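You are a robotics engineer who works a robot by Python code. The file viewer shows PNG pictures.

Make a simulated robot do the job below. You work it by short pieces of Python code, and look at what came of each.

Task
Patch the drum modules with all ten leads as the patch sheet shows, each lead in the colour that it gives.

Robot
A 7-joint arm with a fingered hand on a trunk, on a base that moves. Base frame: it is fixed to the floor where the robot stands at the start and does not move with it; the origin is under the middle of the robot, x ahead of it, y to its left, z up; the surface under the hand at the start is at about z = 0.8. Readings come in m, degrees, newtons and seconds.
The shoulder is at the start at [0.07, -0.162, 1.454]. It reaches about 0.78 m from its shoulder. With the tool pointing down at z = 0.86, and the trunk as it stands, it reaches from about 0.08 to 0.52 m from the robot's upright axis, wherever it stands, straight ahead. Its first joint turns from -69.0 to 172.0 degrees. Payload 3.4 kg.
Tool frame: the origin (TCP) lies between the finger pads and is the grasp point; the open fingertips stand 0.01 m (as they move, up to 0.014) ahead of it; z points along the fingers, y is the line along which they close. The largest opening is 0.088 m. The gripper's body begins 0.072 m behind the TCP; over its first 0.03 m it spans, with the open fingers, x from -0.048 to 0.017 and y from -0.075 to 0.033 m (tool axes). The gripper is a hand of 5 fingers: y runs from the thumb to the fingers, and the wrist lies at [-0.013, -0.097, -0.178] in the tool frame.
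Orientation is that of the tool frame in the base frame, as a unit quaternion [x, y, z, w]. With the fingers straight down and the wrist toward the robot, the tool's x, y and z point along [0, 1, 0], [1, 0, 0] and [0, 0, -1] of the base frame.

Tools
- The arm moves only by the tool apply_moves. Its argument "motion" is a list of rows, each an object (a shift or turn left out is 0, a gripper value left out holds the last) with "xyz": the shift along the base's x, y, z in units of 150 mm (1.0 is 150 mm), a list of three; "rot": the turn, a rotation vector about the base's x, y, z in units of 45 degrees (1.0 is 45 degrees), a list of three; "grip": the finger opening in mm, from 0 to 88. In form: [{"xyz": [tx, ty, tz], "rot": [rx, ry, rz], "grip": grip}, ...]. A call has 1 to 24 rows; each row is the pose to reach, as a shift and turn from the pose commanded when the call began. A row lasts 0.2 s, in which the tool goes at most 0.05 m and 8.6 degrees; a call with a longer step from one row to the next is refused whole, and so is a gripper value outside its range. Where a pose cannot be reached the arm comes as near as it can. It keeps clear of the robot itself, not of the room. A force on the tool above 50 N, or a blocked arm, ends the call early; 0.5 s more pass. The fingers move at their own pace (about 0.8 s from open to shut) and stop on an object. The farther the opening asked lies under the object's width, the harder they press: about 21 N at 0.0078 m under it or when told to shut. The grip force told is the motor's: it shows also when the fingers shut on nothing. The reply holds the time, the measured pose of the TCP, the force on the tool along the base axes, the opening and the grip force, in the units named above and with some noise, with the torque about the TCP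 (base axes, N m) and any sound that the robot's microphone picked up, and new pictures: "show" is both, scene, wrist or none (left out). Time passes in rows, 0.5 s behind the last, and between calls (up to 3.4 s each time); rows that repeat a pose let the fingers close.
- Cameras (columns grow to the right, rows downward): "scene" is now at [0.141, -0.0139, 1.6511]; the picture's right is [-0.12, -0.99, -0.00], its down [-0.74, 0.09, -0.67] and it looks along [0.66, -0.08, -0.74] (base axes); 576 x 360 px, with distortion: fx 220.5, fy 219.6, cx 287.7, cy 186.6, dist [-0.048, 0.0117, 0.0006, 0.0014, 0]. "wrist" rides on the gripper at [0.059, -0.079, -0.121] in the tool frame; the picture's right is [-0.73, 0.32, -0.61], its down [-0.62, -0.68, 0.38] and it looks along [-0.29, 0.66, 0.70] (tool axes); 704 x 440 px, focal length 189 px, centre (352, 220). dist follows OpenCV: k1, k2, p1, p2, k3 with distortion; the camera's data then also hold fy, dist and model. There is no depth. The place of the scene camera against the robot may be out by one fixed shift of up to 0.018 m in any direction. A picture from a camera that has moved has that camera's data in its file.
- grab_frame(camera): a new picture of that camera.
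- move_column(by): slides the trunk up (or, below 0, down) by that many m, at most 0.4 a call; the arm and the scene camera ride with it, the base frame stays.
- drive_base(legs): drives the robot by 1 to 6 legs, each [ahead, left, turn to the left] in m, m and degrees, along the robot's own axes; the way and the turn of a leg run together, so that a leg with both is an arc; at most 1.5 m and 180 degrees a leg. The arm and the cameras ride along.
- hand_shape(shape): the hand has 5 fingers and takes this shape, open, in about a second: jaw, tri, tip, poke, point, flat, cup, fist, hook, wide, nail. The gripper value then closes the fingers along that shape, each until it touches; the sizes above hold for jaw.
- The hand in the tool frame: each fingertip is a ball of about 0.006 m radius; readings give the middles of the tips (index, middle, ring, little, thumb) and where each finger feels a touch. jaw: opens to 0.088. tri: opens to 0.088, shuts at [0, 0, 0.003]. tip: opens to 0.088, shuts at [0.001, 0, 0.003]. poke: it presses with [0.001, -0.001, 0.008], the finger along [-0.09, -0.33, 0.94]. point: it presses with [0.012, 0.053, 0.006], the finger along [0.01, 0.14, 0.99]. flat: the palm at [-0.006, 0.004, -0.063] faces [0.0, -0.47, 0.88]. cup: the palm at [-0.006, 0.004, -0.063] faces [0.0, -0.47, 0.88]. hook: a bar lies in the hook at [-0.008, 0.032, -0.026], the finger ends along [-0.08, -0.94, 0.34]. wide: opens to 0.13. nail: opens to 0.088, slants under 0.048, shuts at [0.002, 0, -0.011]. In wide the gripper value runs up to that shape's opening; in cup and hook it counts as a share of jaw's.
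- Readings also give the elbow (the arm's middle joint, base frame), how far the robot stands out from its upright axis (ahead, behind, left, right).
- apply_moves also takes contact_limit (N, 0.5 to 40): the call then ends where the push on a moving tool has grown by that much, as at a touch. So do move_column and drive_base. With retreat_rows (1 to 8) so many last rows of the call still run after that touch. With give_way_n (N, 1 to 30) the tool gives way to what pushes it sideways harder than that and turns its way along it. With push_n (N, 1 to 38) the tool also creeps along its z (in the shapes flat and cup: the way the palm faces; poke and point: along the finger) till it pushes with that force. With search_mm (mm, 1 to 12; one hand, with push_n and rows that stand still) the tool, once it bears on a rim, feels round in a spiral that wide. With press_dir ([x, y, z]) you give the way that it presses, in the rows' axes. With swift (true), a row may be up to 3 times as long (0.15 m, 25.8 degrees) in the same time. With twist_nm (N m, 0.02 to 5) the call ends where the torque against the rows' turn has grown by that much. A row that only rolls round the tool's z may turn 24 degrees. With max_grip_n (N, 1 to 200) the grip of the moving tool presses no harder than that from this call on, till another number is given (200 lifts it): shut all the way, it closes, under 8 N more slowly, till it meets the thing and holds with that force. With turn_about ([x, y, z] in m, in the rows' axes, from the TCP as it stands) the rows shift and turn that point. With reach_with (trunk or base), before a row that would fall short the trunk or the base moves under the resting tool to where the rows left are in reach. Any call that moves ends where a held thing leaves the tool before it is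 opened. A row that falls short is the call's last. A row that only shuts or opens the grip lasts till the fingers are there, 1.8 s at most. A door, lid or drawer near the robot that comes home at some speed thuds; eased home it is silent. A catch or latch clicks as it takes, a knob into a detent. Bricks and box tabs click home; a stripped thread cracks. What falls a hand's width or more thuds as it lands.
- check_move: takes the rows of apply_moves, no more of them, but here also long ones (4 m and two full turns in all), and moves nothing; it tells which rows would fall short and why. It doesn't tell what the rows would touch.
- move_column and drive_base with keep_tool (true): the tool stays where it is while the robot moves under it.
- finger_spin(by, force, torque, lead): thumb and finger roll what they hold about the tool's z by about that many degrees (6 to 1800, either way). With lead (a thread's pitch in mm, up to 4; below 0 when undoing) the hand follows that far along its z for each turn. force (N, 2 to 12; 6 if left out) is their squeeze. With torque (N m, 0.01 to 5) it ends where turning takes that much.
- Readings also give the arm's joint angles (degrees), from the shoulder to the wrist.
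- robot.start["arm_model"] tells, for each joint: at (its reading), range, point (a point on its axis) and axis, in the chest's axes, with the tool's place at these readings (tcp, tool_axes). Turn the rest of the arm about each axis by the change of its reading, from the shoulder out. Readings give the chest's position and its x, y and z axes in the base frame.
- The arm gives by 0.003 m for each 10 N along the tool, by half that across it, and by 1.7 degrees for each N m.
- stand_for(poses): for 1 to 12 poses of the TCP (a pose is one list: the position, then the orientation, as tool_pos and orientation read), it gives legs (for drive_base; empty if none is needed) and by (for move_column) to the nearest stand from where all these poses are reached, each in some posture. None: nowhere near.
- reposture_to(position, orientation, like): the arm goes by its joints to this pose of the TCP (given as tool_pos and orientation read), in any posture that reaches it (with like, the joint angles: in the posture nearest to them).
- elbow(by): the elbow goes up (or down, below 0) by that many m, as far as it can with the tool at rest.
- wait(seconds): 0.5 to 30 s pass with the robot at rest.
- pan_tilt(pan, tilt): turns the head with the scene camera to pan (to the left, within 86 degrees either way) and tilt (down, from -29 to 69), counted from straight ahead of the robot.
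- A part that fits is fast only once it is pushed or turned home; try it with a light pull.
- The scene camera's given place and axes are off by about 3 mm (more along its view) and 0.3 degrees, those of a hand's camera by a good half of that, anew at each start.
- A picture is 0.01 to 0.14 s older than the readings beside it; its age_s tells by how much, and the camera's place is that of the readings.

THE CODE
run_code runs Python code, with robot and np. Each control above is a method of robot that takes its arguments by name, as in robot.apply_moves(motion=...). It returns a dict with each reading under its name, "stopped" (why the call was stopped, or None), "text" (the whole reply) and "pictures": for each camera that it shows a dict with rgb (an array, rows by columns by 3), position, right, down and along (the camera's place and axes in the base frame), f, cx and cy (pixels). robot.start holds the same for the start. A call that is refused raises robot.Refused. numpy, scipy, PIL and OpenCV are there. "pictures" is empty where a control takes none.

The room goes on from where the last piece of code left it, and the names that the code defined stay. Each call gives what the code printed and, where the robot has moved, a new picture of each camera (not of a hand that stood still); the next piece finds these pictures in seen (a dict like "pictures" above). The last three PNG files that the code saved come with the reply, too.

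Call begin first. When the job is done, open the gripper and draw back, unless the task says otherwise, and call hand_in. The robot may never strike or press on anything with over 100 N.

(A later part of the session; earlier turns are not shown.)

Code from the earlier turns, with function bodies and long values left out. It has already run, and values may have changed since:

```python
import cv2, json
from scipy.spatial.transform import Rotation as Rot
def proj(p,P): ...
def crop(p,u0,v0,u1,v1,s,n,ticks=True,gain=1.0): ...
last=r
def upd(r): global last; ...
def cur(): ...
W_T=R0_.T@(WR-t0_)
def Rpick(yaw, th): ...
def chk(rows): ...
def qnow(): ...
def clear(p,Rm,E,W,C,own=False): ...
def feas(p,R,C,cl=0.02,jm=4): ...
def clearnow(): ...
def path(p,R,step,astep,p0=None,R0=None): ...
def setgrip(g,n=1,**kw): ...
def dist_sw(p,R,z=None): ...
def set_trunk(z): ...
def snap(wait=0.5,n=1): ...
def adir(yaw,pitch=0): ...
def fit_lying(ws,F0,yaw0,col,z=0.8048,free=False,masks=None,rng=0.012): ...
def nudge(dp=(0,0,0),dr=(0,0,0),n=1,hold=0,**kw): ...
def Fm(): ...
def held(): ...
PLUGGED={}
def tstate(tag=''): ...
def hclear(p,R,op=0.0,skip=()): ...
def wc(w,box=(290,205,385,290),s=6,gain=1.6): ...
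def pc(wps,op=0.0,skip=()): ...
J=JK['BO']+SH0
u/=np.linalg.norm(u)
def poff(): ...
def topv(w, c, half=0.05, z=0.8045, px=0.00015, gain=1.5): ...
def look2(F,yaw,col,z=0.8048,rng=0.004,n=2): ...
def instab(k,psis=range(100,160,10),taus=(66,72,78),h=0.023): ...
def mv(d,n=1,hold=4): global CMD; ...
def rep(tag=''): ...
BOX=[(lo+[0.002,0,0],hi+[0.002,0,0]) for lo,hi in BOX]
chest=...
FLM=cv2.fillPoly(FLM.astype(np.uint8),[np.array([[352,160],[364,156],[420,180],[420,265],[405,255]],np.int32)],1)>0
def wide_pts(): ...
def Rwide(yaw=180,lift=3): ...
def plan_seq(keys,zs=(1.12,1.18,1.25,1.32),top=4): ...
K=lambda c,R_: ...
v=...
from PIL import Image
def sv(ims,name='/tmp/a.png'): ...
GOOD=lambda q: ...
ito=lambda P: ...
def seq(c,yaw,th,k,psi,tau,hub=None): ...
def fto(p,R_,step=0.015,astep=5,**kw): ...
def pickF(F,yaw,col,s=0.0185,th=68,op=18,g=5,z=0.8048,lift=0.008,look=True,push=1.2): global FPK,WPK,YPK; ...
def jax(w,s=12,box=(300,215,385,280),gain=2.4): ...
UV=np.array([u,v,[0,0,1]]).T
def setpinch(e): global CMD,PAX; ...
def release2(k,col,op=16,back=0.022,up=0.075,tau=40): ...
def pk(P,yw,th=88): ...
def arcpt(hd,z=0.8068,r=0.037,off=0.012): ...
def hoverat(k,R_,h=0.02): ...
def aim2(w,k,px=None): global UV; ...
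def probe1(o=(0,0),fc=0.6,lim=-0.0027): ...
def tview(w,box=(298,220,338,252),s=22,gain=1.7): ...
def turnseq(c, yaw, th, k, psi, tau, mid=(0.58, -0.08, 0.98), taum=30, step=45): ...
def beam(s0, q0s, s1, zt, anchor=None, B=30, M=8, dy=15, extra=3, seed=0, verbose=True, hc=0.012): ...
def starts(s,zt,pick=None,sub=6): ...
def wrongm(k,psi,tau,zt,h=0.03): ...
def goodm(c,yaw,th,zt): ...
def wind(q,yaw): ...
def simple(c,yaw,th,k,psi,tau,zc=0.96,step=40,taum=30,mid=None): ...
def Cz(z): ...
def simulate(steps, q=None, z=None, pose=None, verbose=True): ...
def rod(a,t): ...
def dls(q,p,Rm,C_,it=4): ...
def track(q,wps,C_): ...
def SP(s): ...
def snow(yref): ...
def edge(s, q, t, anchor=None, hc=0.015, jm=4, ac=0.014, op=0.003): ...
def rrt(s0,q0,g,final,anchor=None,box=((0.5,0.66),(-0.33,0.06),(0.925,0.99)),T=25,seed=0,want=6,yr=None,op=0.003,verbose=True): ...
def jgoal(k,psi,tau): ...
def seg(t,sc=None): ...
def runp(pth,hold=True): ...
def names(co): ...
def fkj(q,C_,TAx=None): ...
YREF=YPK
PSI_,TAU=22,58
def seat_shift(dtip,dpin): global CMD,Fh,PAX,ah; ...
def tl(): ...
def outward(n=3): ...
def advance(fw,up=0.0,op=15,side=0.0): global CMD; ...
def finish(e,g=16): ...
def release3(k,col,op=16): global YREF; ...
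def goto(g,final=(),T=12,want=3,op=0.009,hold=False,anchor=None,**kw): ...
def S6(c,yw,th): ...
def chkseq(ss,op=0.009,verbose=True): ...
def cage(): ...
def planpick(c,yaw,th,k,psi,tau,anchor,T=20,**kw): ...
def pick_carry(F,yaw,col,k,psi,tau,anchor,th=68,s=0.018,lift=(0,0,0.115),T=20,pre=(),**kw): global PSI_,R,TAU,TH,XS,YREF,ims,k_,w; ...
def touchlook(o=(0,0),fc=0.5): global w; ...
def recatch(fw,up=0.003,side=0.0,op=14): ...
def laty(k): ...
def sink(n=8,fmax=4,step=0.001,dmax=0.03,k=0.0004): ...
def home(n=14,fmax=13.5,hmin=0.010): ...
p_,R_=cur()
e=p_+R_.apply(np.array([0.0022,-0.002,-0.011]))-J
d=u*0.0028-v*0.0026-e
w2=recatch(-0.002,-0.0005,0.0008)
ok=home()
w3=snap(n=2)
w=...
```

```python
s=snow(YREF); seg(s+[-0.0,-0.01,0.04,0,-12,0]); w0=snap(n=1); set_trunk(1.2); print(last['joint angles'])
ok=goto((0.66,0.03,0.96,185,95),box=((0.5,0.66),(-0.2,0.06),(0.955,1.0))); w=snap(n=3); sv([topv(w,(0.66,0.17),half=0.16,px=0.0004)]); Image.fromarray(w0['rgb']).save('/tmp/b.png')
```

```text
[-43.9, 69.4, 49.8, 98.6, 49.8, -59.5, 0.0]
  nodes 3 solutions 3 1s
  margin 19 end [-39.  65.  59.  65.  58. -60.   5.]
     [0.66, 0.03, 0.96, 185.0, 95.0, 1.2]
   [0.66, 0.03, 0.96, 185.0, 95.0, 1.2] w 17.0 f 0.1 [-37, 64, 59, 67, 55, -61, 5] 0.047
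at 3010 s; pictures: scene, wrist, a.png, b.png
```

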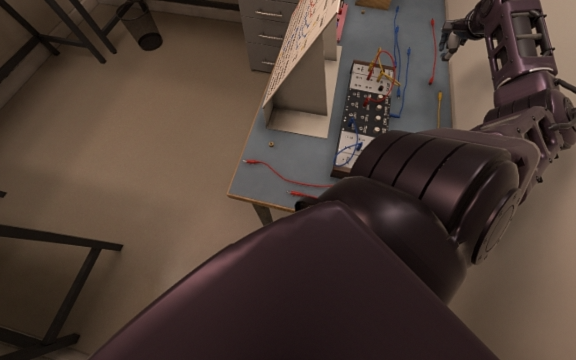

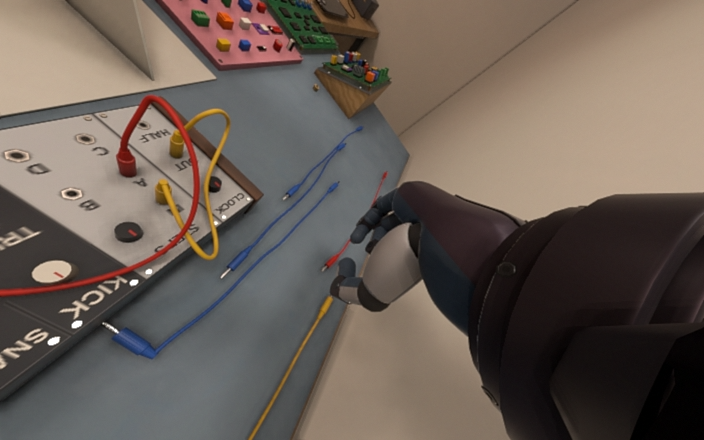

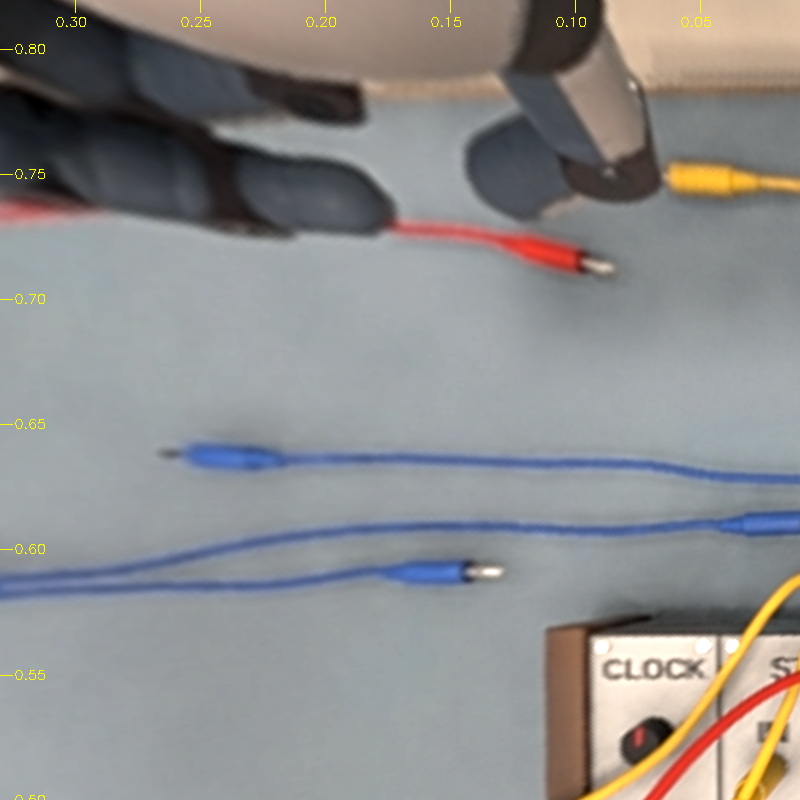

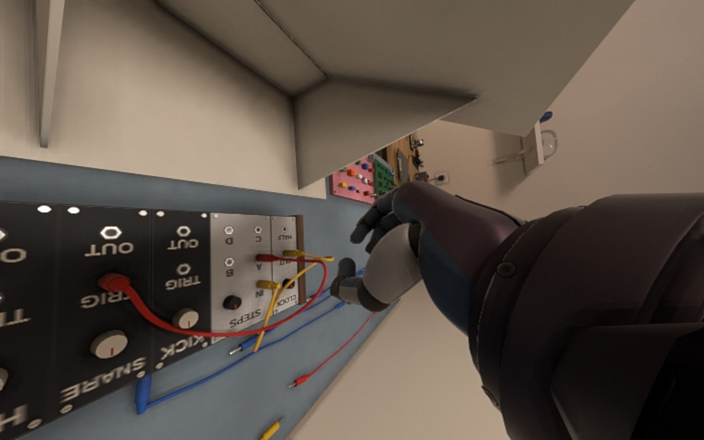

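```python
F,yaw,rms,w=look2(np.array([0.715,0.098,0.8048]),253,'r',rng=0.006)
upd(robot.hand_shape(shape='wide')); setgrip(130,n=3); WC,T=wide_pts(); print(np.round(T*1000,1)); print(BOX)
def wk(P,yw,lift=2): R_=Rwide(yw,lift); return (np.array(P,float)-R_.apply(WC),R_)
P0=F-adir(yaw)*0.014; way=[(P0[:2],165),((0.70,0.04),165),((0.675,-0.05),168),((0.655,-0.12),165),((0.64,-0.155),160)]
for z in (1.02,1.06,1.1):
    q=qnow(); 
    for zz in np.linspace(1.2,z,8): m,cl,q=track(q,[cur()],Cz(zz))
    ks=[wk(np.r_[P0[:2],0.86],165)]+[wk(np.r_[p,0.812],y) for p,y in way]; pose=cur(); o=[]
    for k in ks: m,cl,q=track(q,path(*k,0.02,5,*pose),Cz(z)); pose=k; o.append((round(m),round(cl*1000),round(dist_sw(*k,z),3)))
    print(z,o,np.round(np.degrees(q)))
```

```text
plug [0.7158 0.0998 0.8048] yaw 255.2 rms 0.11 | edge [0.  0.4] 0.3
[[  4.9  69.9 -13.3]
 [ -8.9  71.1 -11. ]
 [-22.3  71.2 -13.8]
 [-38.6  65.9 -33.1]
 [ -0.2 -71.2 -12.7]]
[(array([ 0.444, -0.34 ,  0.7  ]), array([0.581, 0.089, 0.852])), (array([ 0.527, -0.31 ,  0.7  ]), array([0.545, 0.06 , 0.86 ])), (array([ 0.442, -0.34 ,  0.7  ]), array([ 0.507, -0.18 ,  0.892]))]
1.02 [(-50, -1000, np.float64(0.531)), (13, 52, np.float64(0.532)), (6, 12, np.float64(0.458)), (0, -17, np.float64(0.369)), (-50, -1000, np.float64(0.296)), (-50, -1000, np.float64(0.254))] [-62.  41.  80. 117.  50. -81.  43.]
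1.06 [(4, 49, np.float64(0.532)), (19, 52, np.float64(0.536)), (12, 12, np.float64(0.462)), (5, -12, np.float64(0.375)), (0, -22, np.float64(0.303)), (-50, -1000, np.float64(0.263))] [-61.  32.  72. 128.  42. -81.  51.]
1.1 [(9, 46, np.float64(0.535)), (24, 52, np.float64(0.544)), (15, 14, np.float64(0.471)), (11, -7, np.float64(0.385)), (4, -10, np.float64(0.316)), (-50, -1000, np.float64(0.277))] [-56.  28.  63. 130.  33. -81.  53.]
at 3012 s; pictures: scene, wrist
```

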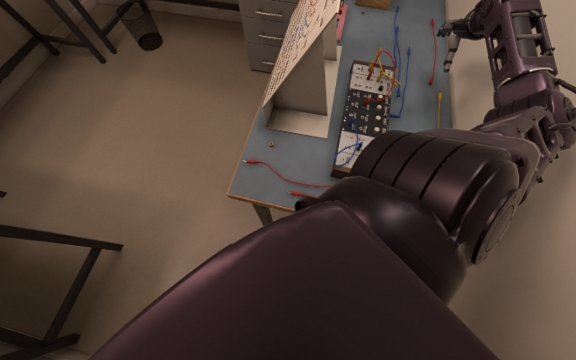

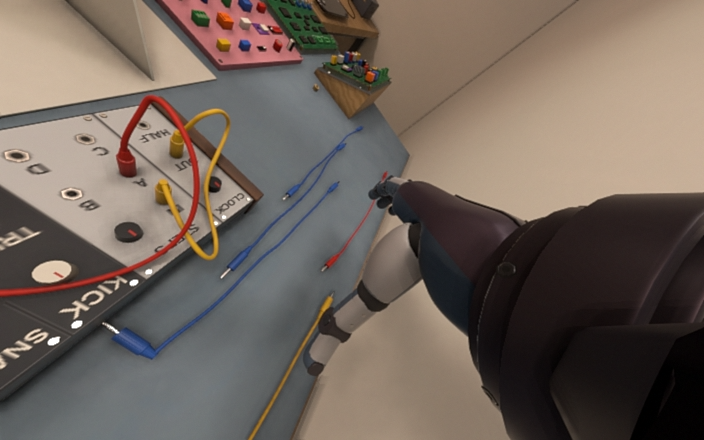

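```python
def wclr(k):
    S=np.array([np.r_[t,0.007] for t in T]+[(0.012,0.03,-0.055,0.01),(-0.04,0.02,-0.06,0.01),(0.005,-0.07,-0.05,0.012),(0.064,-0.088,-0.13,0.021),(-0.013,-0.097,-0.178,0.05),(-0.013,-0.06,-0.128,0.04),(-0.045,0.04,-0.06,0.012)]); P=k[0]+k[1].apply(S[:,:3])
    return min(min((np.linalg.norm(P-np.clip(P,lo,hi),axis=1)-S[:,3]).min() for lo,hi in BOX),(0.795-P[:,0]-S[:,3]).min())
def wsim(steps):
    q=qnow(); pose=cur(); z=chest()[0][2]; ok=True
    for s in steps:
        if np.isscalar(s):
            M=99;CA=1
            for zz in np.linspace(z,s,8): m,cl,q=track(q,[pose],Cz(zz)); M=min(M,m); CA=min(CA,cl)
            z=s
        else: M,CA,q=track(q,path(*s,0.02,5,*pose),Cz(z)); pose=s
        print('  m %.0f arm %.0f hand %.0f d %.3f'%(M,CA*1000,wclr(pose)*1000,dist_sw(*pose,z)),np.round(np.degrees(q)).astype(int).tolist()); ok&=M>2 and CA>0.008 and wclr(pose)>0.005 and dist_sw(*pose,z)<0.563
    return ok
w_=lambda p,y,z=0.812:wk(np.r_[p,z],y)
print(wsim([w_(P0[:2],165,0.90),1.13,w_(P0[:2],165,0.86),w_(P0[:2],165),w_((0.70,0.04),165),w_((0.688,0.0),167),1.30,w_((0.67,-0.06),168),w_((0.65,-0.125),172),w_((0.638,-0.165),174)]))
```

```text
m 22 arm 52 hand 30 d 0.547 [-23, 67, 41, 46, 53, -53, 18]
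  m 17 arm 52 hand 30 d 0.534 [-34, 70, 58, 54, 52, -64, 19]
  m 19 arm 52 hand 30 d 0.540 [-30, 69, 49, 51, 54, -58, 20]
  m 26 arm 52 hand 30 d 0.551 [-21, 67, 37, 44, 55, -50, 18]
  m 21 arm 25 hand 49 d 0.479 [-44, 53, 56, 78, 44, -60, 35]
  m 18 arm 10 hand 57 d 0.441 [-48, 46, 59, 91, 42, -63, 37]
  m 18 arm 10 hand 57 d 0.523 [-27, 42, 35, 60, 35, -37, 31]
  m 30 arm 49 hand 41 d 0.476 [-36, 32, 39, 79, 26, -42, 39]
  m 22 arm 36 hand 31 d 0.432 [-44, 23, 39, 94, 21, -42, 40]
  m 18 arm 34 hand 24 d 0.408 [-48, 17, 39, 101, 17, -42, 40]
True
at 3012 s; pictures: none, as the robot has not moved
```

```python
fto(*w_(P0[:2],165,0.90),step=0.02); set_trunk(1.13); fto(*w_(P0[:2],165,0.835),step=0.015,hold=2); w=snap(n=3); print(last['joint angles'],clearnow())
F2,y2,pit,rms=fit_lying(w,F,yaw,'r',masks=[FLM],rng=0.005); print(F2,y2,rms)
im=crop(w,330,160,420,240,9,None,gain=1.6,ticks=True)
for P,cc in ((F2,(0,255,0)),(F2-adir(y2)*0.034,(0,255,0)),(cur()[0]+cur()[1].apply(WC),(255,255,0)),(np.r_[(cur()[0]+cur()[1].apply(WC))[:2],0.8048],(255,255,0))): cv2.circle(im,tuple(((proj(w,P)[0]-[330,160])*9).astype(int)),4,cc,-1)
sv([im])
```

```text
[-27.1, 67.1, 44.4, 49.3, 53.2, -54.5, 20.3] 0.05253880259644142
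[0.7153 0.0995 0.8048] 255.40684283818032 0.14907472059446664
at 3017 s; pictures: scene, wrist, a.png
```

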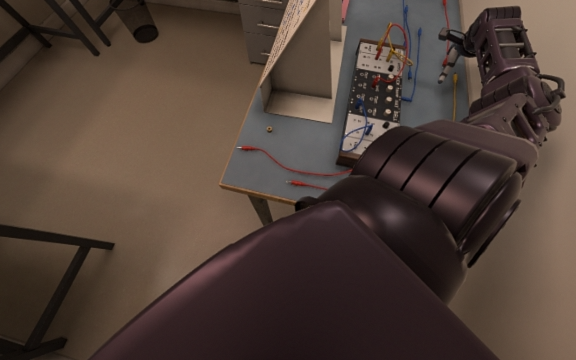

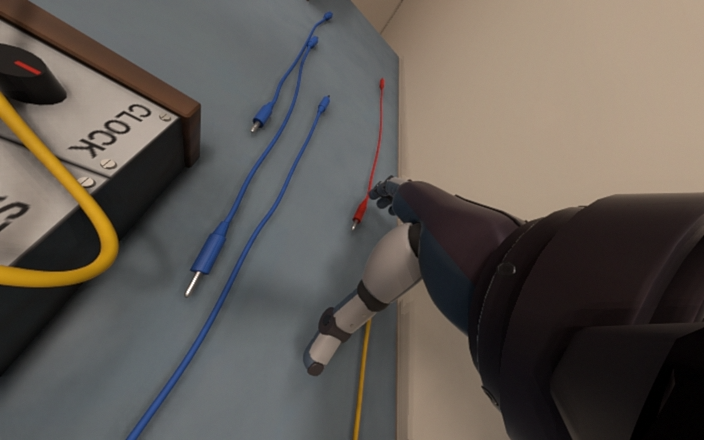

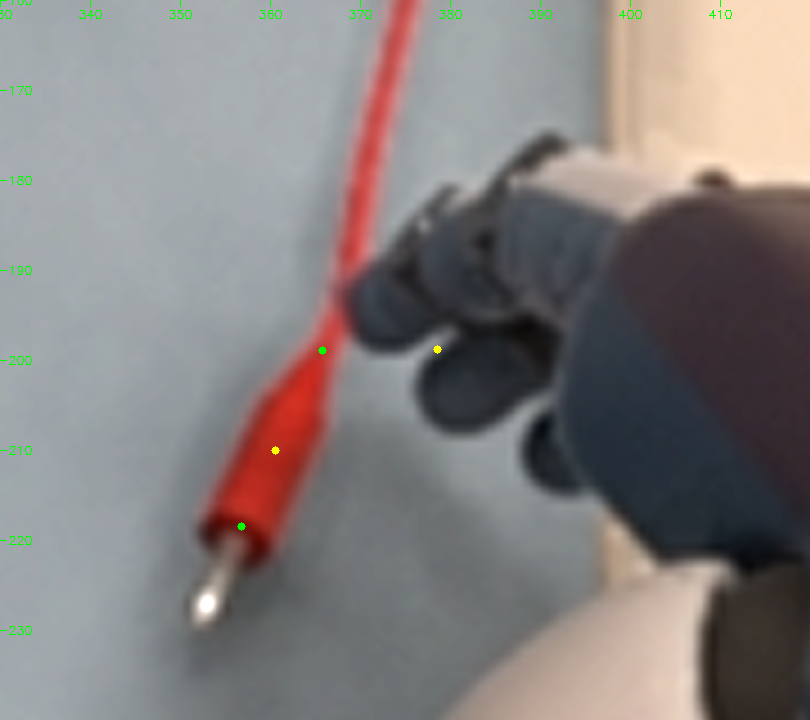

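```python
def wat(): p_,R_=cur(); return p_+R_.apply(WC)
def wpress(pn=3.0):
    r=nudge([0,0,0.818-wat()[2]],n=3,hold=1); r=nudge([0,0,-0.016],n=10,contact_limit=1.5); upd(robot.apply_moves(motion=[{}]*5,push_n=pn,press_dir=[0,0,-1])); print('  touch',np.round(wat(),4),np.round(last['force'],1))
def wdrag(q,yw=None,pn=3.0,step=0.004):
    p0,R0=cur(); a=wat(); R1=R0 if yw is None else Rwide(yw,2); d=np.r_[np.array(q)-a[:2],0]; n=int(np.ceil(np.linalg.norm(d)/step)); dr=np.array([0,0,(R1*R0.inv()).as_rotvec()[2]])
    for i0 in range(0,n,24):
        m=min(24,n-i0); R0=cur()[1]; rows=[]
        for i in range(1,m+1):
            Ri=Rot.from_rotvec(dr*i/n)*R0; sh=d*i/n+R0.apply(WC)-Ri.apply(WC); rows.append({'xyz':(sh/0.15).tolist(),'rot':(dr*i/n/np.radians(45)).tolist()})
        ok,t=chk(rows)
        if not ok: print(t); return False
        r=upd(robot.apply_moves(motion=rows,push_n=pn,press_dir=[0,0,-1]))
        if r['stopped']: print(r['stopped']); return False
    print('  drag',np.round(wat(),4),np.round(last['force'],1),last['joint angles'],'%.3f'%clearnow()); return True
wpress(); ims=[wc(snap(n=1),box=(330,160,420,250),s=6)]
for q,yw in (((0.705,0.06),165),((0.695,0.02),167)):
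    if not wdrag(q,yw): break
    ims.append(wc(snap(n=1),box=(330,160,420,250),s=6))
sv(ims)
```

```text
touch [0.7218 0.1137 0.8115] [-0.9  0.1  1.5]
  drag [0.7035 0.0585 0.8101] [0.  0.8 2.7] [-38.8, 54.9, 53.9, 72.6, 44.0, -59.2, 31.7] 0.038
  drag [0.6959 0.0208 0.811 ] [-0.9  1.1  4.2] [-44.2, 47.9, 58.7, 85.1, 42.7, -62.3, 32.7] 0.022
at 3030 s; pictures: scene, wrist, a.png
```

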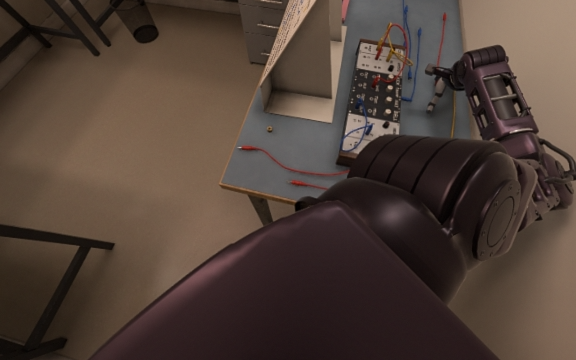

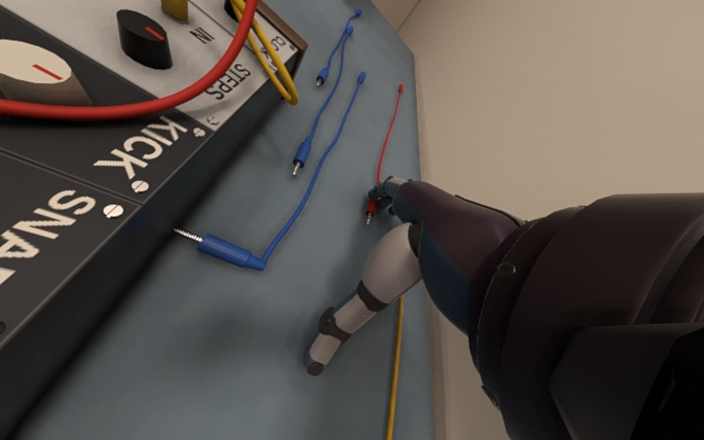

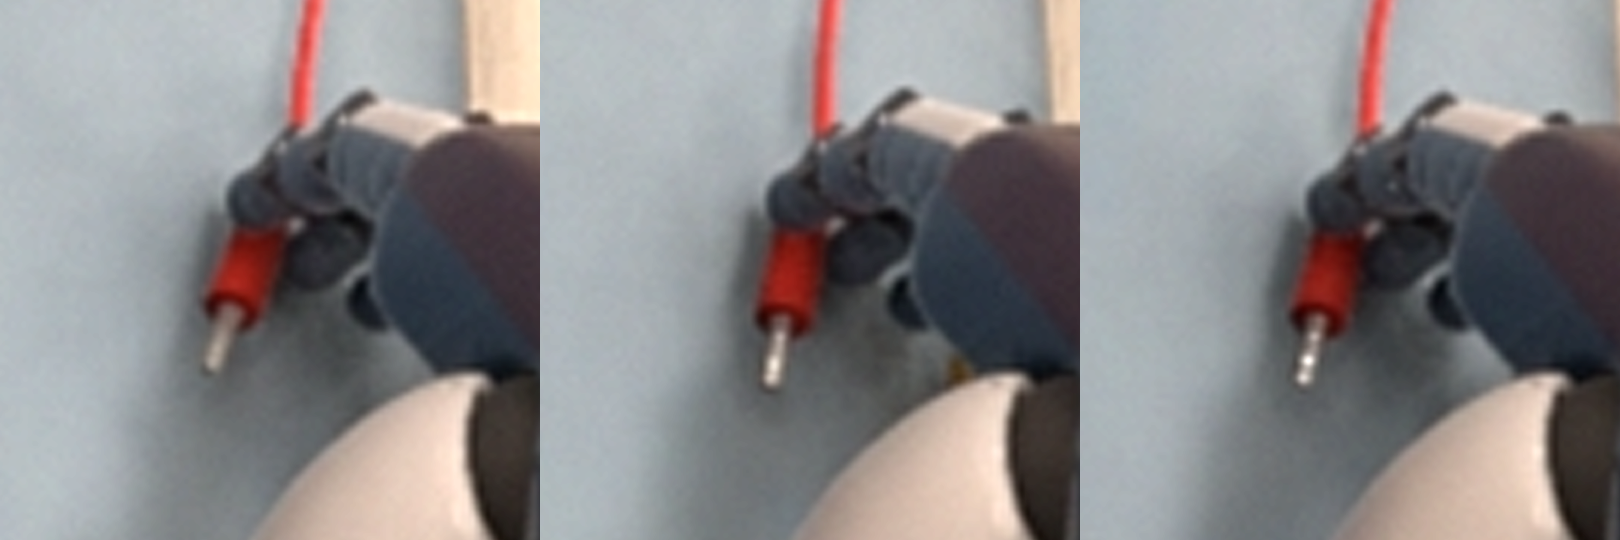

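```python
a0=wat(); nudge([0,0,0.015],n=3); set_trunk(1.30); R_=cur()[1]; fto(np.r_[a0[:2],0.825]-R_.apply(WC),R_,hold=2); wpress(); ims=[wc(snap(n=1),box=(330,160,420,250),s=5)]
for q,yw in (((0.672,-0.06),168),((0.648,-0.125),170),((0.634,-0.17),174)):
    if not wdrag(q,yw): break
    ims.append(wc(snap(n=1),box=(330,160,420,250),s=5))
nudge([0.01,0,0.05],n=4); upd(robot.hand_shape(shape='nail')); setgrip(18,n=3); w=snap(n=2); sv(ims); sv([topv(w,(0.65,-0.08),half=0.14,px=0.0004)],'/tmp/b.png')
```

```text
touch [0.6952 0.0213 0.812 ] [ 0.5 -0.1  3.3]
  drag [ 0.6744 -0.0606  0.8098] [0.1 0.8 3.5] [-34.6, 29.7, 41.5, 79.5, 24.5, -42.7, 35.9] 0.055
  drag [ 0.6466 -0.1251  0.8111] [1.2 1.  3.1] [-40.5, 19.2, 41.9, 95.1, 18.2, -45.0, 38.2] 0.055
  drag [ 0.6341 -0.17    0.8104] [0.9 1.9 3.8] [-45.7, 13.5, 40.6, 102.3, 16.6, -42.8, 36.7] 0.047
at 3060 s; pictures: scene, wrist, a.png, b.png
```

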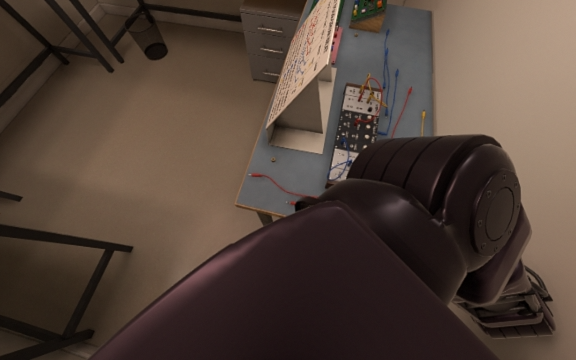

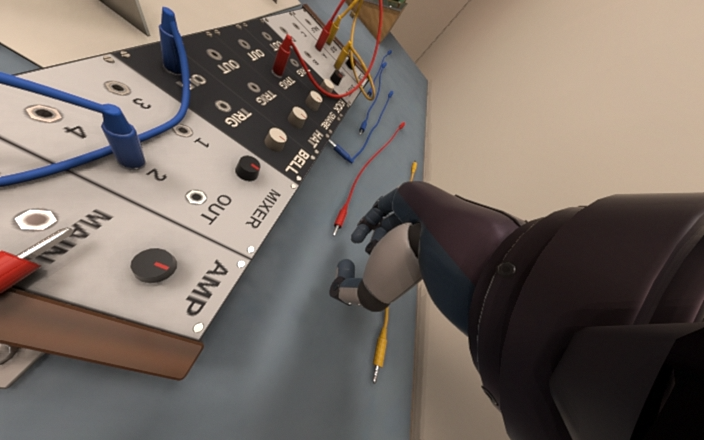

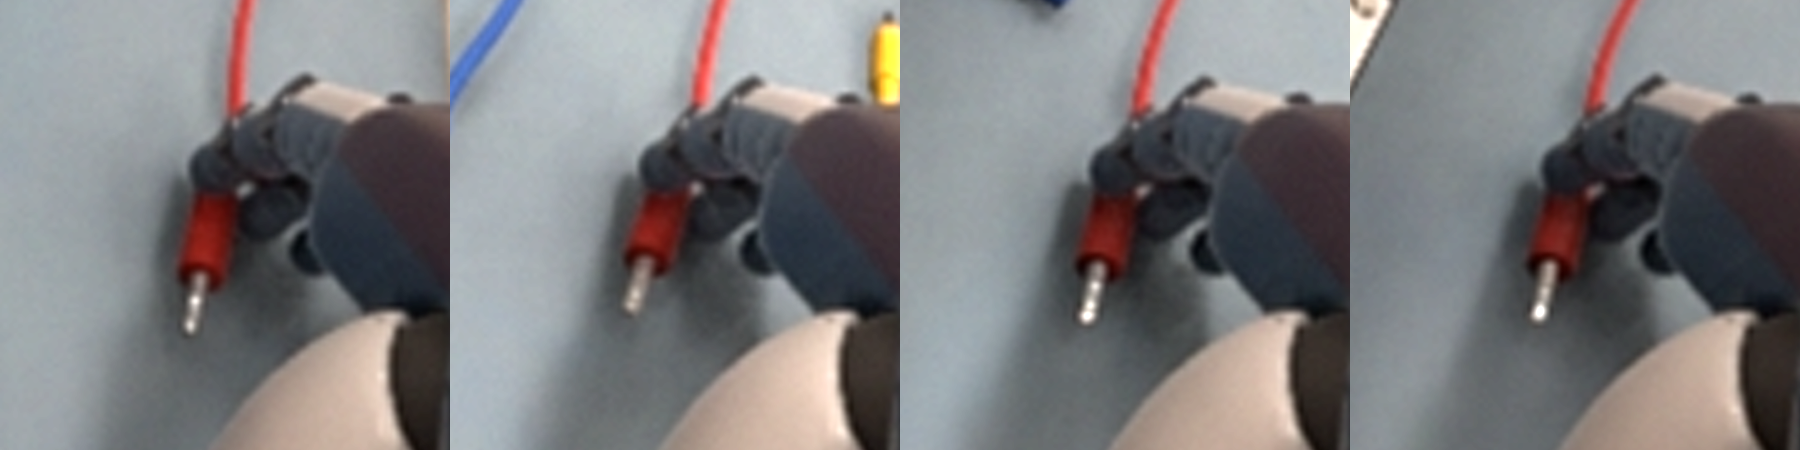

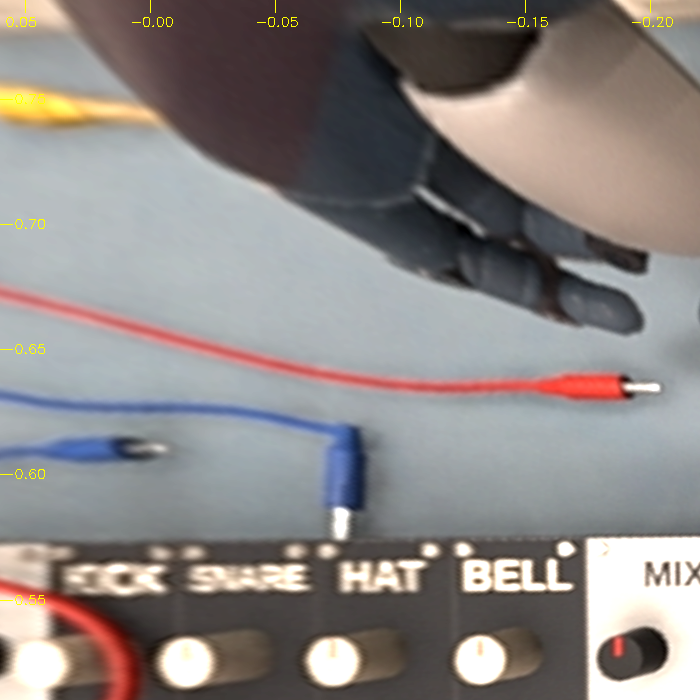

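```python
F,yaw,rms,w=look2(np.array([0.635,-0.19,0.8048]),270,'r')
print('KT'); instab('KT',psis=(20,35,50,65,80,95,110,140),taus=(52,58,66)); print('C'); PLUGGED['KT']='r'; instab('C',psis=(35,45,55,65,100,115,130),taus=(52,58,66)); del PLUGGED['KT']
for P in ((0.635,-0.172),(0.63,-0.24),(0.63,-0.28),(0.63,-0.31)):
    for yw in (270,280):
        print(P,yw,[(th,[len(feas(*K((*P,0.805),Rpick(yw,th)),Cz(z),cl=0.012,jm=4)[0]) for z in (1.1,1.2,1.3,1.38)]) for th in (68,76)],hclear(*K((*P,0.805),Rpick(yw,68)),0.009))
```

```text
plug [ 0.6351 -0.1875  0.8048] yaw 269.7 rms 0.15 | edge [-0.  -2.4] 0.4
KT
20 52:  -3 ST    r0 | 58:  -2 ST    r0 | 66:  -2 ST    r0
35 52:  -4 ST    r87 | 58:  -6 ST    r89 | 66:  -8 ST    r99
50 52:   2 ST    r93 | 58:   0 ST    r95 | 66:  -3 case  r98
65 52:   7 ST    r102 | 58:   4 ST    r103 | 66:  -4 knob  r94
80 52:  10 knob  r94 | 58:   7 knob  r94 | 66:  -3 case  r83
95 52:   8 knob  r81 | 58:   8 knob  r80 | 66:   4 case  r63
110 52:   4 ST    r63 | 58:   2 ST    r60 | 66:   3 ST    r57
140 52:  -7 ST    r31 | 58:  -8 ST    r27 | 66:  -7 ST    r19
C
35 52: -19 sheet r0 | 58: -27 sheet r0 | 66: -29 sheet r0
45 52:   6 sheet r0 | 58:   1 sheet r0 | 66:  -2 sheet r0
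55 52:  11 A     r81 | 58:  12 A     r82 | 66:  -3 case  r0
65 52:   7 A     r91 | 58:   7 A     r93 | 66:  -3 case  r0
100 52:  -3 A     r63 | 58:  -3 A     r69 | 66:  -3 case  r71
115 52:  -8 A     r37 | 58:  -9 A     r44 | 66:  -7 A     r48
130 52:  -2 A     r32 | 58:  -3 A     r38 | 66:  -3 A     r65
(0.635, -0.172) 270 [(68, [0, 0, 0, 0]), (76, [30, 21, 0, 0])] (0.0098, 'table')
(0.635, -0.172) 280 [(68, [0, 0, 0, 0]), (76, [21, 13, 0, 0])] (0.0098, 'table')
(0.63, -0.24) 270 [(68, [29, 5, 26, 0]), (76, [31, 16, 45, 0])] (0.0098, 'table')
(0.63, -0.24) 280 [(68, [30, 4, 0, 0]), (76, [34, 12, 38, 0])] (0.0098, 'table')
(0.63, -0.28) 270 [(68, [30, 14, 40, 0]), (76, [30, 24, 50, 0])] (0.0098, 'table')
(0.63, -0.28) 280 [(68, [32, 9, 36, 0]), (76, [28, 21, 42, 0])] (0.0098, 'table')
(0.63, -0.31) 270 [(68, [31, 16, 45, 0]), (76, [27, 19, 31, 60])] (0.0098, 'table')
(0.63, -0.31) 280 [(68, [31, 15, 38, 0]), (76, [26, 21, 29, 52])] (0.0098, 'table')
at 3061 s; pictures: scene, wrist
```

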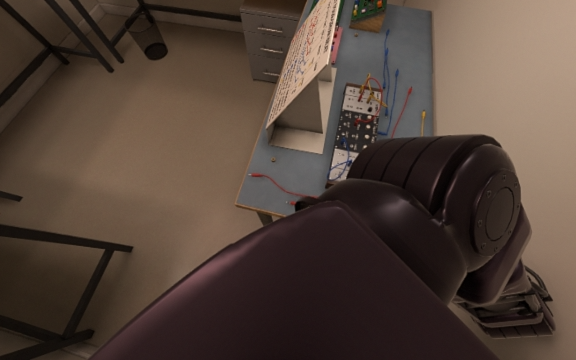

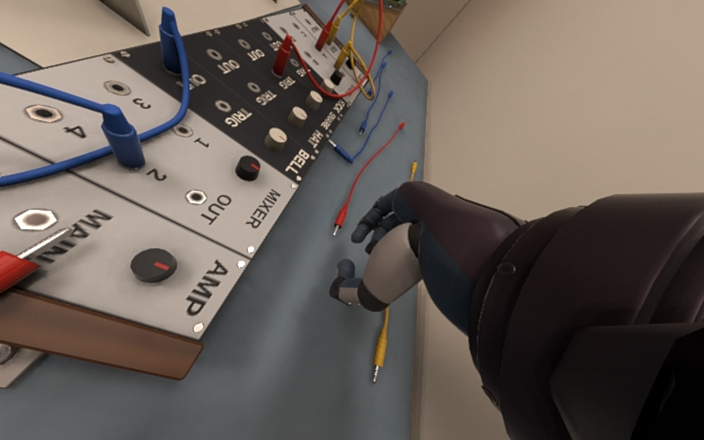

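```python
F=np.array([0.635,-0.1895,0.8048]); P0=F-adir(270)*0.014
upd(robot.hand_shape(shape='wide')); setgrip(130,n=3); WC,T=wide_pts()
ok=wsim([1.42,w_(P0[:2],178,0.83),w_(P0[:2],178),w_((0.631,-0.24),180),w_((0.628,-0.30),182)]); print(ok)
if ok:
    set_trunk(1.42); fto(*w_(P0[:2],178,0.828),hold=2); wpress(); ims=[wc(snap(n=1),box=(330,160,420,250),s=5)]
    for q,yw in (((0.631,-0.24),180),((0.628,-0.30),182)):
        if not wdrag(q,yw): break
        ims.append(wc(snap(n=1),box=(330,160,420,250),s=5))
    nudge([0.0,0.02,0.05],n=4); upd(robot.hand_shape(shape='nail')); setgrip(18,n=3); w=snap(n=2); sv(ims); sv([topv(w,(0.65,-0.14),half=0.2,px=0.0005)],'/tmp/b.png')
```

```text
m 15 arm 24 hand 41 d 0.466 [-38, 14, 37, 83, 16, -30, 32]
  m 29 arm 37 hand 34 d 0.490 [-36, 16, 33, 74, 18, -22, 29]
  m 33 arm 44 hand 28 d 0.505 [-33, 17, 31, 68, 19, -18, 28]
  m 26 arm 11 hand 26 d 0.484 [-40, 8, 32, 76, 15, -16, 27]
  m 21 arm -17 hand 24 d 0.473 [-45, 1, 31, 81, 12, -11, 25]
False
at 3063 s; pictures: scene, wrist
```

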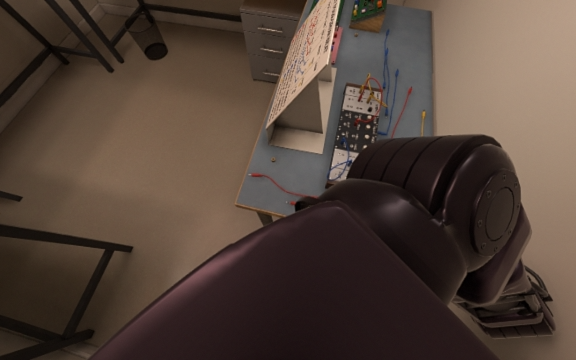

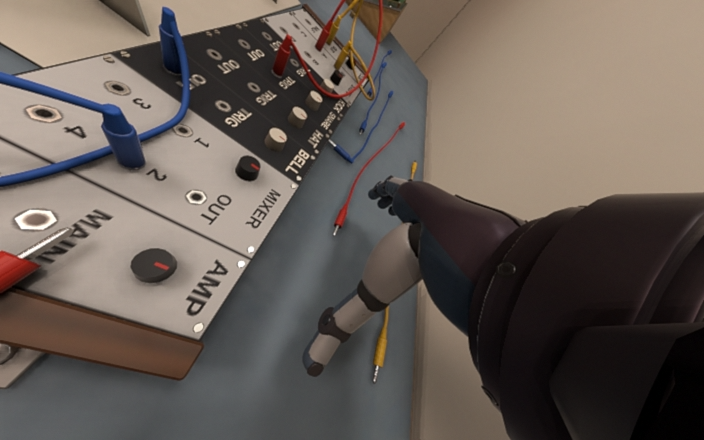

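```python
q=np.radians([-45, 1, 31, 81, 12, -11, 25]); p,Rm,Jm,pt=fkj(q,Cz(1.42)); print(pt[3],clear(p,Rm,pt[3][None],p+Rm@W_T,Cz(1.42),own=False),clear(p,Rm,pt[3][None],p+Rm@W_T,Cz(1.42),own=True),last['elbow'])
for z in (1.3,1.36):
    print(z,wsim([z,w_(P0[:2],178,0.83),w_(P0[:2],178),w_((0.631,-0.24),180),w_((0.628,-0.29),182)]))
```

```text
[ 0.6528 -0.6316  1.1843] [0.0822] [-0.0191] [0.7111, -0.5751, 1.1011]
  m 15 arm 24 hand 41 d 0.372 [-49, 13, 47, 111, 23, -50, 33]
  m 17 arm 33 hand 34 d 0.392 [-48, 13, 44, 105, 24, -44, 28]
  m 20 arm 32 hand 28 d 0.406 [-46, 13, 42, 102, 23, -41, 27]
  m 14 arm -6 hand 26 d 0.380 [-52, 3, 41, 109, 21, -37, 24]
  m 9 arm -35 hand 24 d 0.367 [-57, -4, 40, 112, 22, -32, 19]
1.3 False
  m 15 arm 24 hand 41 d 0.418 [-45, 13, 41, 98, 19, -40, 33]
  m 22 arm 34 hand 34 d 0.440 [-43, 15, 38, 92, 20, -33, 30]
  m 25 arm 37 hand 28 d 0.454 [-41, 15, 36, 87, 20, -30, 29]
  m 19 arm 3 hand 26 d 0.431 [-47, 6, 36, 94, 16, -27, 28]
  m 14 arm -21 hand 24 d 0.420 [-52, 0, 34, 98, 15, -22, 25]
1.36 False
at 3063 s; pictures: none, as the robot has not moved
```

```python
set_trunk(1.42); fto(*w_(P0[:2],178,0.828),hold=2); wpress(); ims=[wc(snap(n=1),box=(330,160,420,250),s=5)]
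for q,yw in (((0.631,-0.24),180),((0.628,-0.295),182)):
    if not wdrag(q,yw) or clearnow()<0.015: break
    ims.append(wc(snap(n=1),box=(330,160,420,250),s=5))
nudge([0.0,0.05,0.06],n=5); upd(robot.hand_shape(shape='nail')); setgrip(18,n=3); w=snap(n=2); sv(ims); sv([topv(w,(0.65,-0.14),half=0.2,px=0.0005)],'/tmp/b.png')
```

```text
touch [ 0.6341 -0.1754  0.811 ] [-0.8  1.   2.9]
  drag [ 0.6321 -0.2388  0.8096] [-0.5  2.7  3.9] [-39.9, 8.2, 31.9, 76.1, 13.0, -15.2, 28.8] 0.086
  drag [ 0.6283 -0.2964  0.8107] [0.4 1.  3. ] [-44.8, 1.8, 30.9, 80.0, 10.9, -10.3, 27.1] 0.081
at 3086 s; pictures: scene, wrist, a.png, b.png
```

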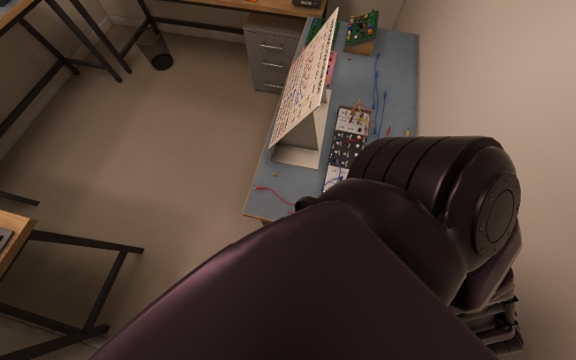

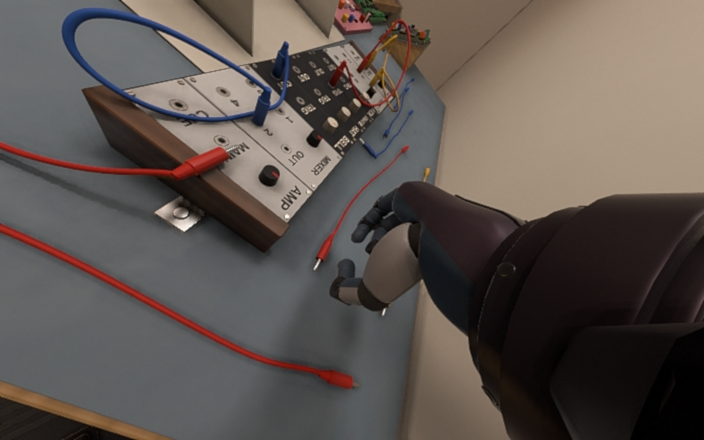

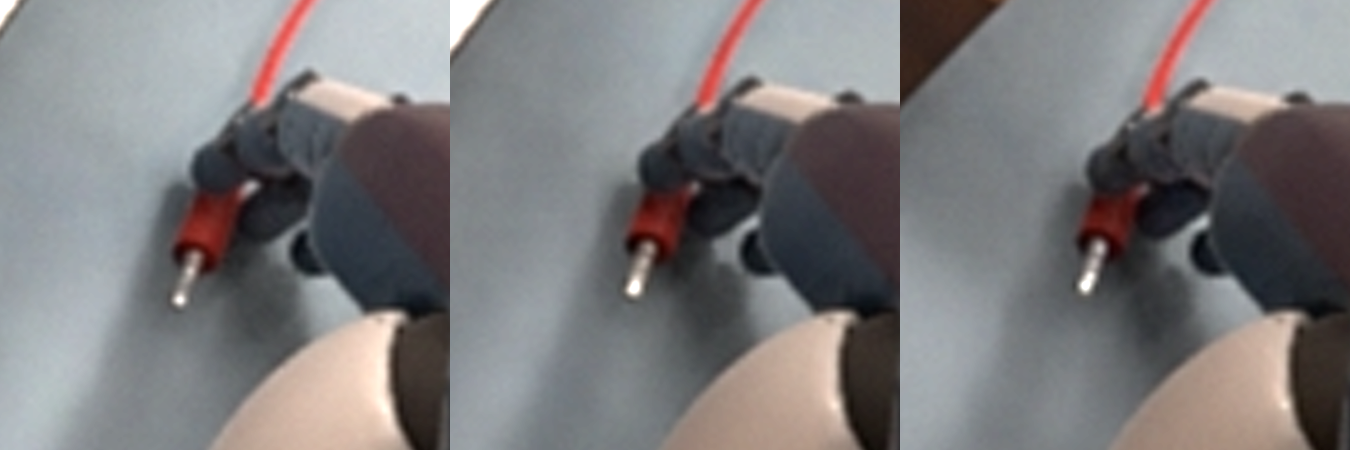

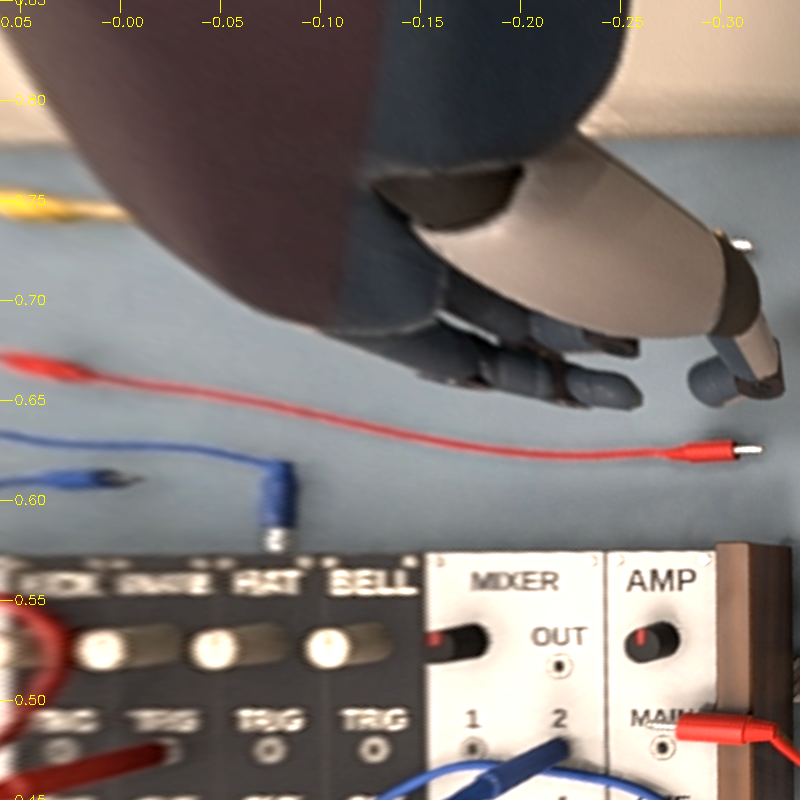

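```python
F,yaw,rms,w=look2(np.array([0.625,-0.307,0.8048]),271,'r'); c=F-adir(yaw)*0.018; TH=68
ks=simple(c,yaw,TH,'KT',85,56,mid=(0.60,-0.25,0.95)); ks.insert(0,(c-adir(yaw)*0.012+[0,0,0.035],Rpick(yaw,TH))); keys=[K(*x) for x in ks]; print([(round(a*1000),b) for a,b in pc(keys,0.009)[1:]])
res=plan_seq(keys,zs=(1.1,1.16,1.22,1.28,1.34),top=10)
```

```text
plug [ 0.6249 -0.306   0.8048] yaw 273.6 rms 0.13 | edge [ 0.1 -0.6] 0.8
[(5, 'case'), (5, 'case'), (5, 'case'), (33, 'wall'), (56, 'wall'), (51, 'ST'), (6, 'knob')]
  z 1.34 margin 15 clear 0.033 [-18.  71. -59.  49.   1.  62.  52.] -> [-12.  68. -46.  68.  95.  35. -74.]
  z 1.22 margin 14 clear 0.033 [-51. 100. -50.  80.  34.  62.  33.] -> [-23.  96. -48.  96. 118.  47. -78.]
  z 1.34 margin 12 clear 0.033 [  12.   72. -110.   49.   29.   65.   40.] -> [  29.   71. -109.   68.  113.   51.  -68.]
  z 1.16 margin 12 clear 0.033 [154.  71. 105.  89.  32.  64.  34.] -> [146.  68. 132. 105. 122.  57. -68.]
  z 1.22 margin 11 clear 0.033 [129.  80. 130.  80.  34.  62.  33.] -> [152.  84. 136.  96. 118.  47. -77.]
  z 1.28 margin 10 clear 0.033 [144.  95. 131.  68.  12.  58.  47.] -> [160.  99. 136.  84. 109.  40. -80.]
  z 1.16 margin 10 clear 0.033 [-51. 112. -62.  89.  46.  71.  24.] -> [ -9. 107. -62. 105. 120.  47. -76.]
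  z 1.10 margin 5 clear 0.033 [149.  61. 101.  95.  38.  71.  28.] -> [147.  54. 124. 112. 123.  62. -58.]
  z 1.28 margin 4 clear 0.033 [-57.  80. -19.  68.   0.  57.  54.] -> [-27.  80. -36.  84. 108.  38. -81.]
  z 1.16 margin 13 clear 0.008 [  44.  111. -114.   89.   -6.   58.   63.] -> [  97.  114. -134.  105.  -43.  -15.   58.]
at 3087 s; pictures: scene, wrist
```

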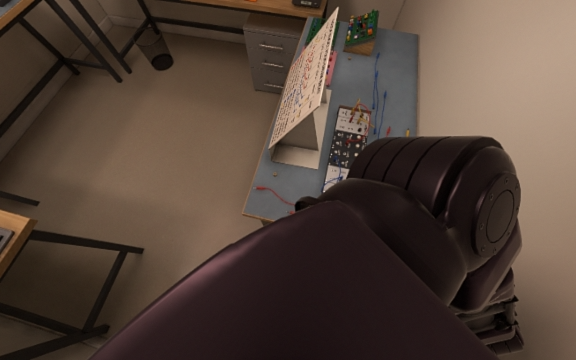

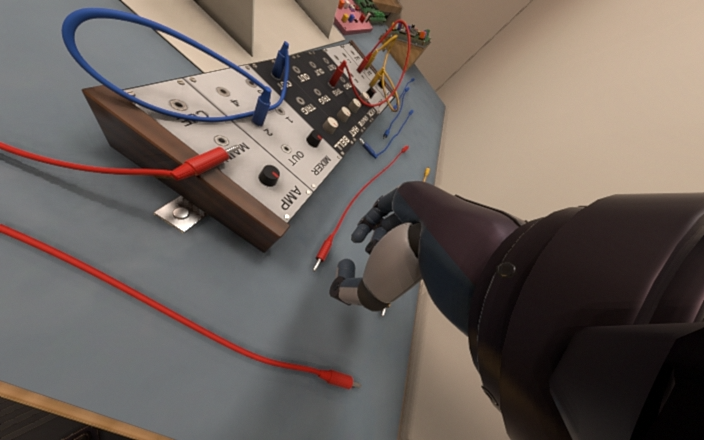

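```python
YREF=182; s=snow(YREF); seg(np.r_[0.62,-0.25,0.93,s[3],s[4],s[5]])
def topick(c,yaw,th,T=25,want=4,**kw):
    g=np.r_[c[:2]+[0.0,0.0],0.90,yaw,th+6]; fin=[np.r_[c-adir(yaw)*0.012+[0,0,0.03],yaw,th],np.r_[c,yaw,th]]
    pth=rrt(snow(YREF),qnow(),g,fin,None,T=T,want=want,op=0.009,**kw); return pth
pth=topick(c,yaw,TH)
```

```text
nodes 101 solutions 4 21s
  margin 18 end [-24.  80. -60.  64.  11.  57.  46.]
     [0.54, -0.02, 0.99, 200.06, 113.11, 1.42]
     [0.59, -0.23, 0.94, 300.55, 88.07, 1.42]
     [0.59, -0.23, 0.94, 300.55, 88.07, 1.27]
     [0.62, -0.29, 0.9, 273.62, 74.0, 1.27]
at 3089 s; pictures: scene, wrist
```

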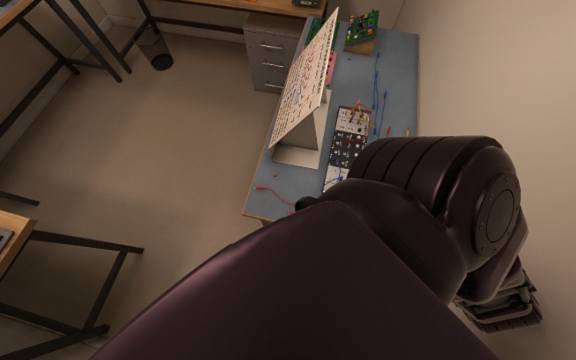

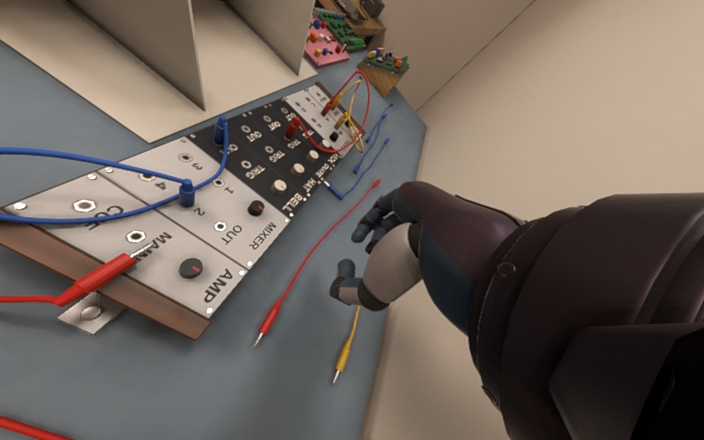

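```python
runp(pth,False); ok=chkseq([S6(c-adir(yaw)*0.012+[0,0,0.03],yaw,TH),S6(c,yaw,TH),S6(c+[0,0,0.115],yaw,TH+12)],op=0.008); print(ok)
```

```text
[0.54, -0.02, 0.99, 200.06, 113.11, 1.42] w 18.9 f 0.1 [-13, 47, 18, 73, 16, -48, 18] 0.056
   [0.59, -0.23, 0.94, 300.55, 88.07, 1.42] w 18.9 f 0.1 [-20, 79, -50, 64, -9, 52, 32] 0.076
   [0.59, -0.23, 0.94, 300.55, 88.07, 1.27] w 18.9 f 0.0 [-26, 111, -65, 91, 25, 54, 12] 0.077
   [0.62, -0.29, 0.9, 273.62, 74.0, 1.27] w 18.9 f 0.2 [-28, 102, -73, 90, 38, 56, 23] 0.032
    [0.623, -0.276, 0.835, 273.624, 68.0, 1.274] m 23 arm 32 hand 6 case [-25, 86, -62, 69, 15, 58, 45]
    [0.624, -0.288, 0.805, 273.624, 68.0, 1.274] m 24 arm 34 hand 5 case [-23, 80, -62, 64, 12, 57, 46]
    [0.624, -0.288, 0.92, 273.624, 80.0, 1.274] m 25 arm 32 hand 5 case [-31, 107, -75, 96, 49, 56, 9]
True
at 3101 s; pictures: scene, wrist
```

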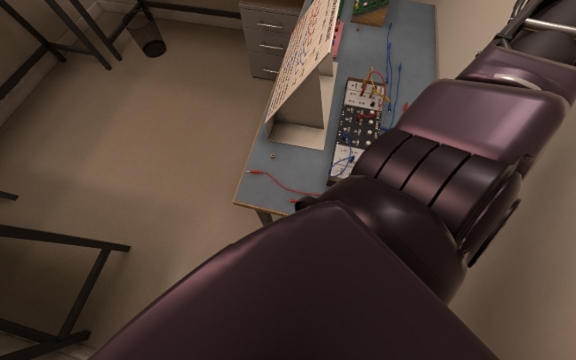

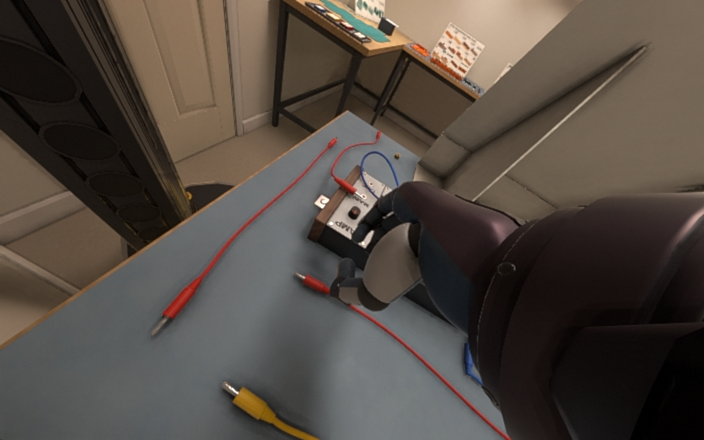

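```python
ok=pick_carry(F,yaw,'r','KT',85,56,None,th=68,lift=(0.003,0.02,0.115)); print(ok)
```

```text
plug [ 0.6249 -0.309   0.8048] yaw 272.4 rms 0.18 | edge [0.2 0.1] 1.4
  down -1.0  shut 0.1 w 6.8 f 3.1 Fz 0.7 sep 19.2 I[  3.2   6.9 -10.9] T[  2.4 -12.2 -12.1] t0[-1.5 -4.3  0.9] t4[-0.7  5.8  1.2]
  lift w 6.7 f 3.0 Fz 0.0 sep 19.2 I[  3.2   6.9 -10.9] T[  2.4 -12.2 -12.1] t0[-1.  -3.9  1. ] t4[-0.4  4.8  1.5]
  seat front [19.9 -4.  -4.5] z -11.6 phi -4.2 ym -2.7 tip [32.9 -5.   0.7] n 40 rms 0.47
   [0.63, -0.27, 0.93, 272.15, 80.0, 1.27] w 6.7 f 3.1 [-31, 108, -76, 94, 49, 60, 12] 0.024
  nodes 9 solutions 6 2s
  margin 24 end [ -6.  84. -62.  85. 112.  43. -79.]
     [0.5, -0.06, 0.94, 265.0, 134.0, 1.27]
   [0.5, -0.06, 0.94, 265.0, 134.0, 1.27] w 5.3 f 2.9 [-3, 102, -64, 97, 110, 32, -62] 0.063
 w 3.5 f 2.8 Fz 0.1 sep 17.1 I[  3.3   5.9 -10.1] T[  3.3 -11.1 -12.3] t0[-0.6 -2.9  1.9] t4[-1.5  4.5  2.2]
  seat front [20.6 -4.9 -6.2] z -13.5 phi -6.6 ym -2.6 tip [33.4 -6.5 -1. ] n 39 rms 1.19
  outward 0.005148637549726703 [-3.8, 89.0, -63.6, 90.4, 115.0, 42.5, -79.9]
  jack px [294.6 233.3] q 0.81 model [294.1 232.7]
  J shift [ 0.2 -0.3  0.4] tip [-2.3  1.5 15. ] axis [-0.24  0.01 -0.97]
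True
at 3122 s; pictures: scene, wrist, o.png, a.png
```

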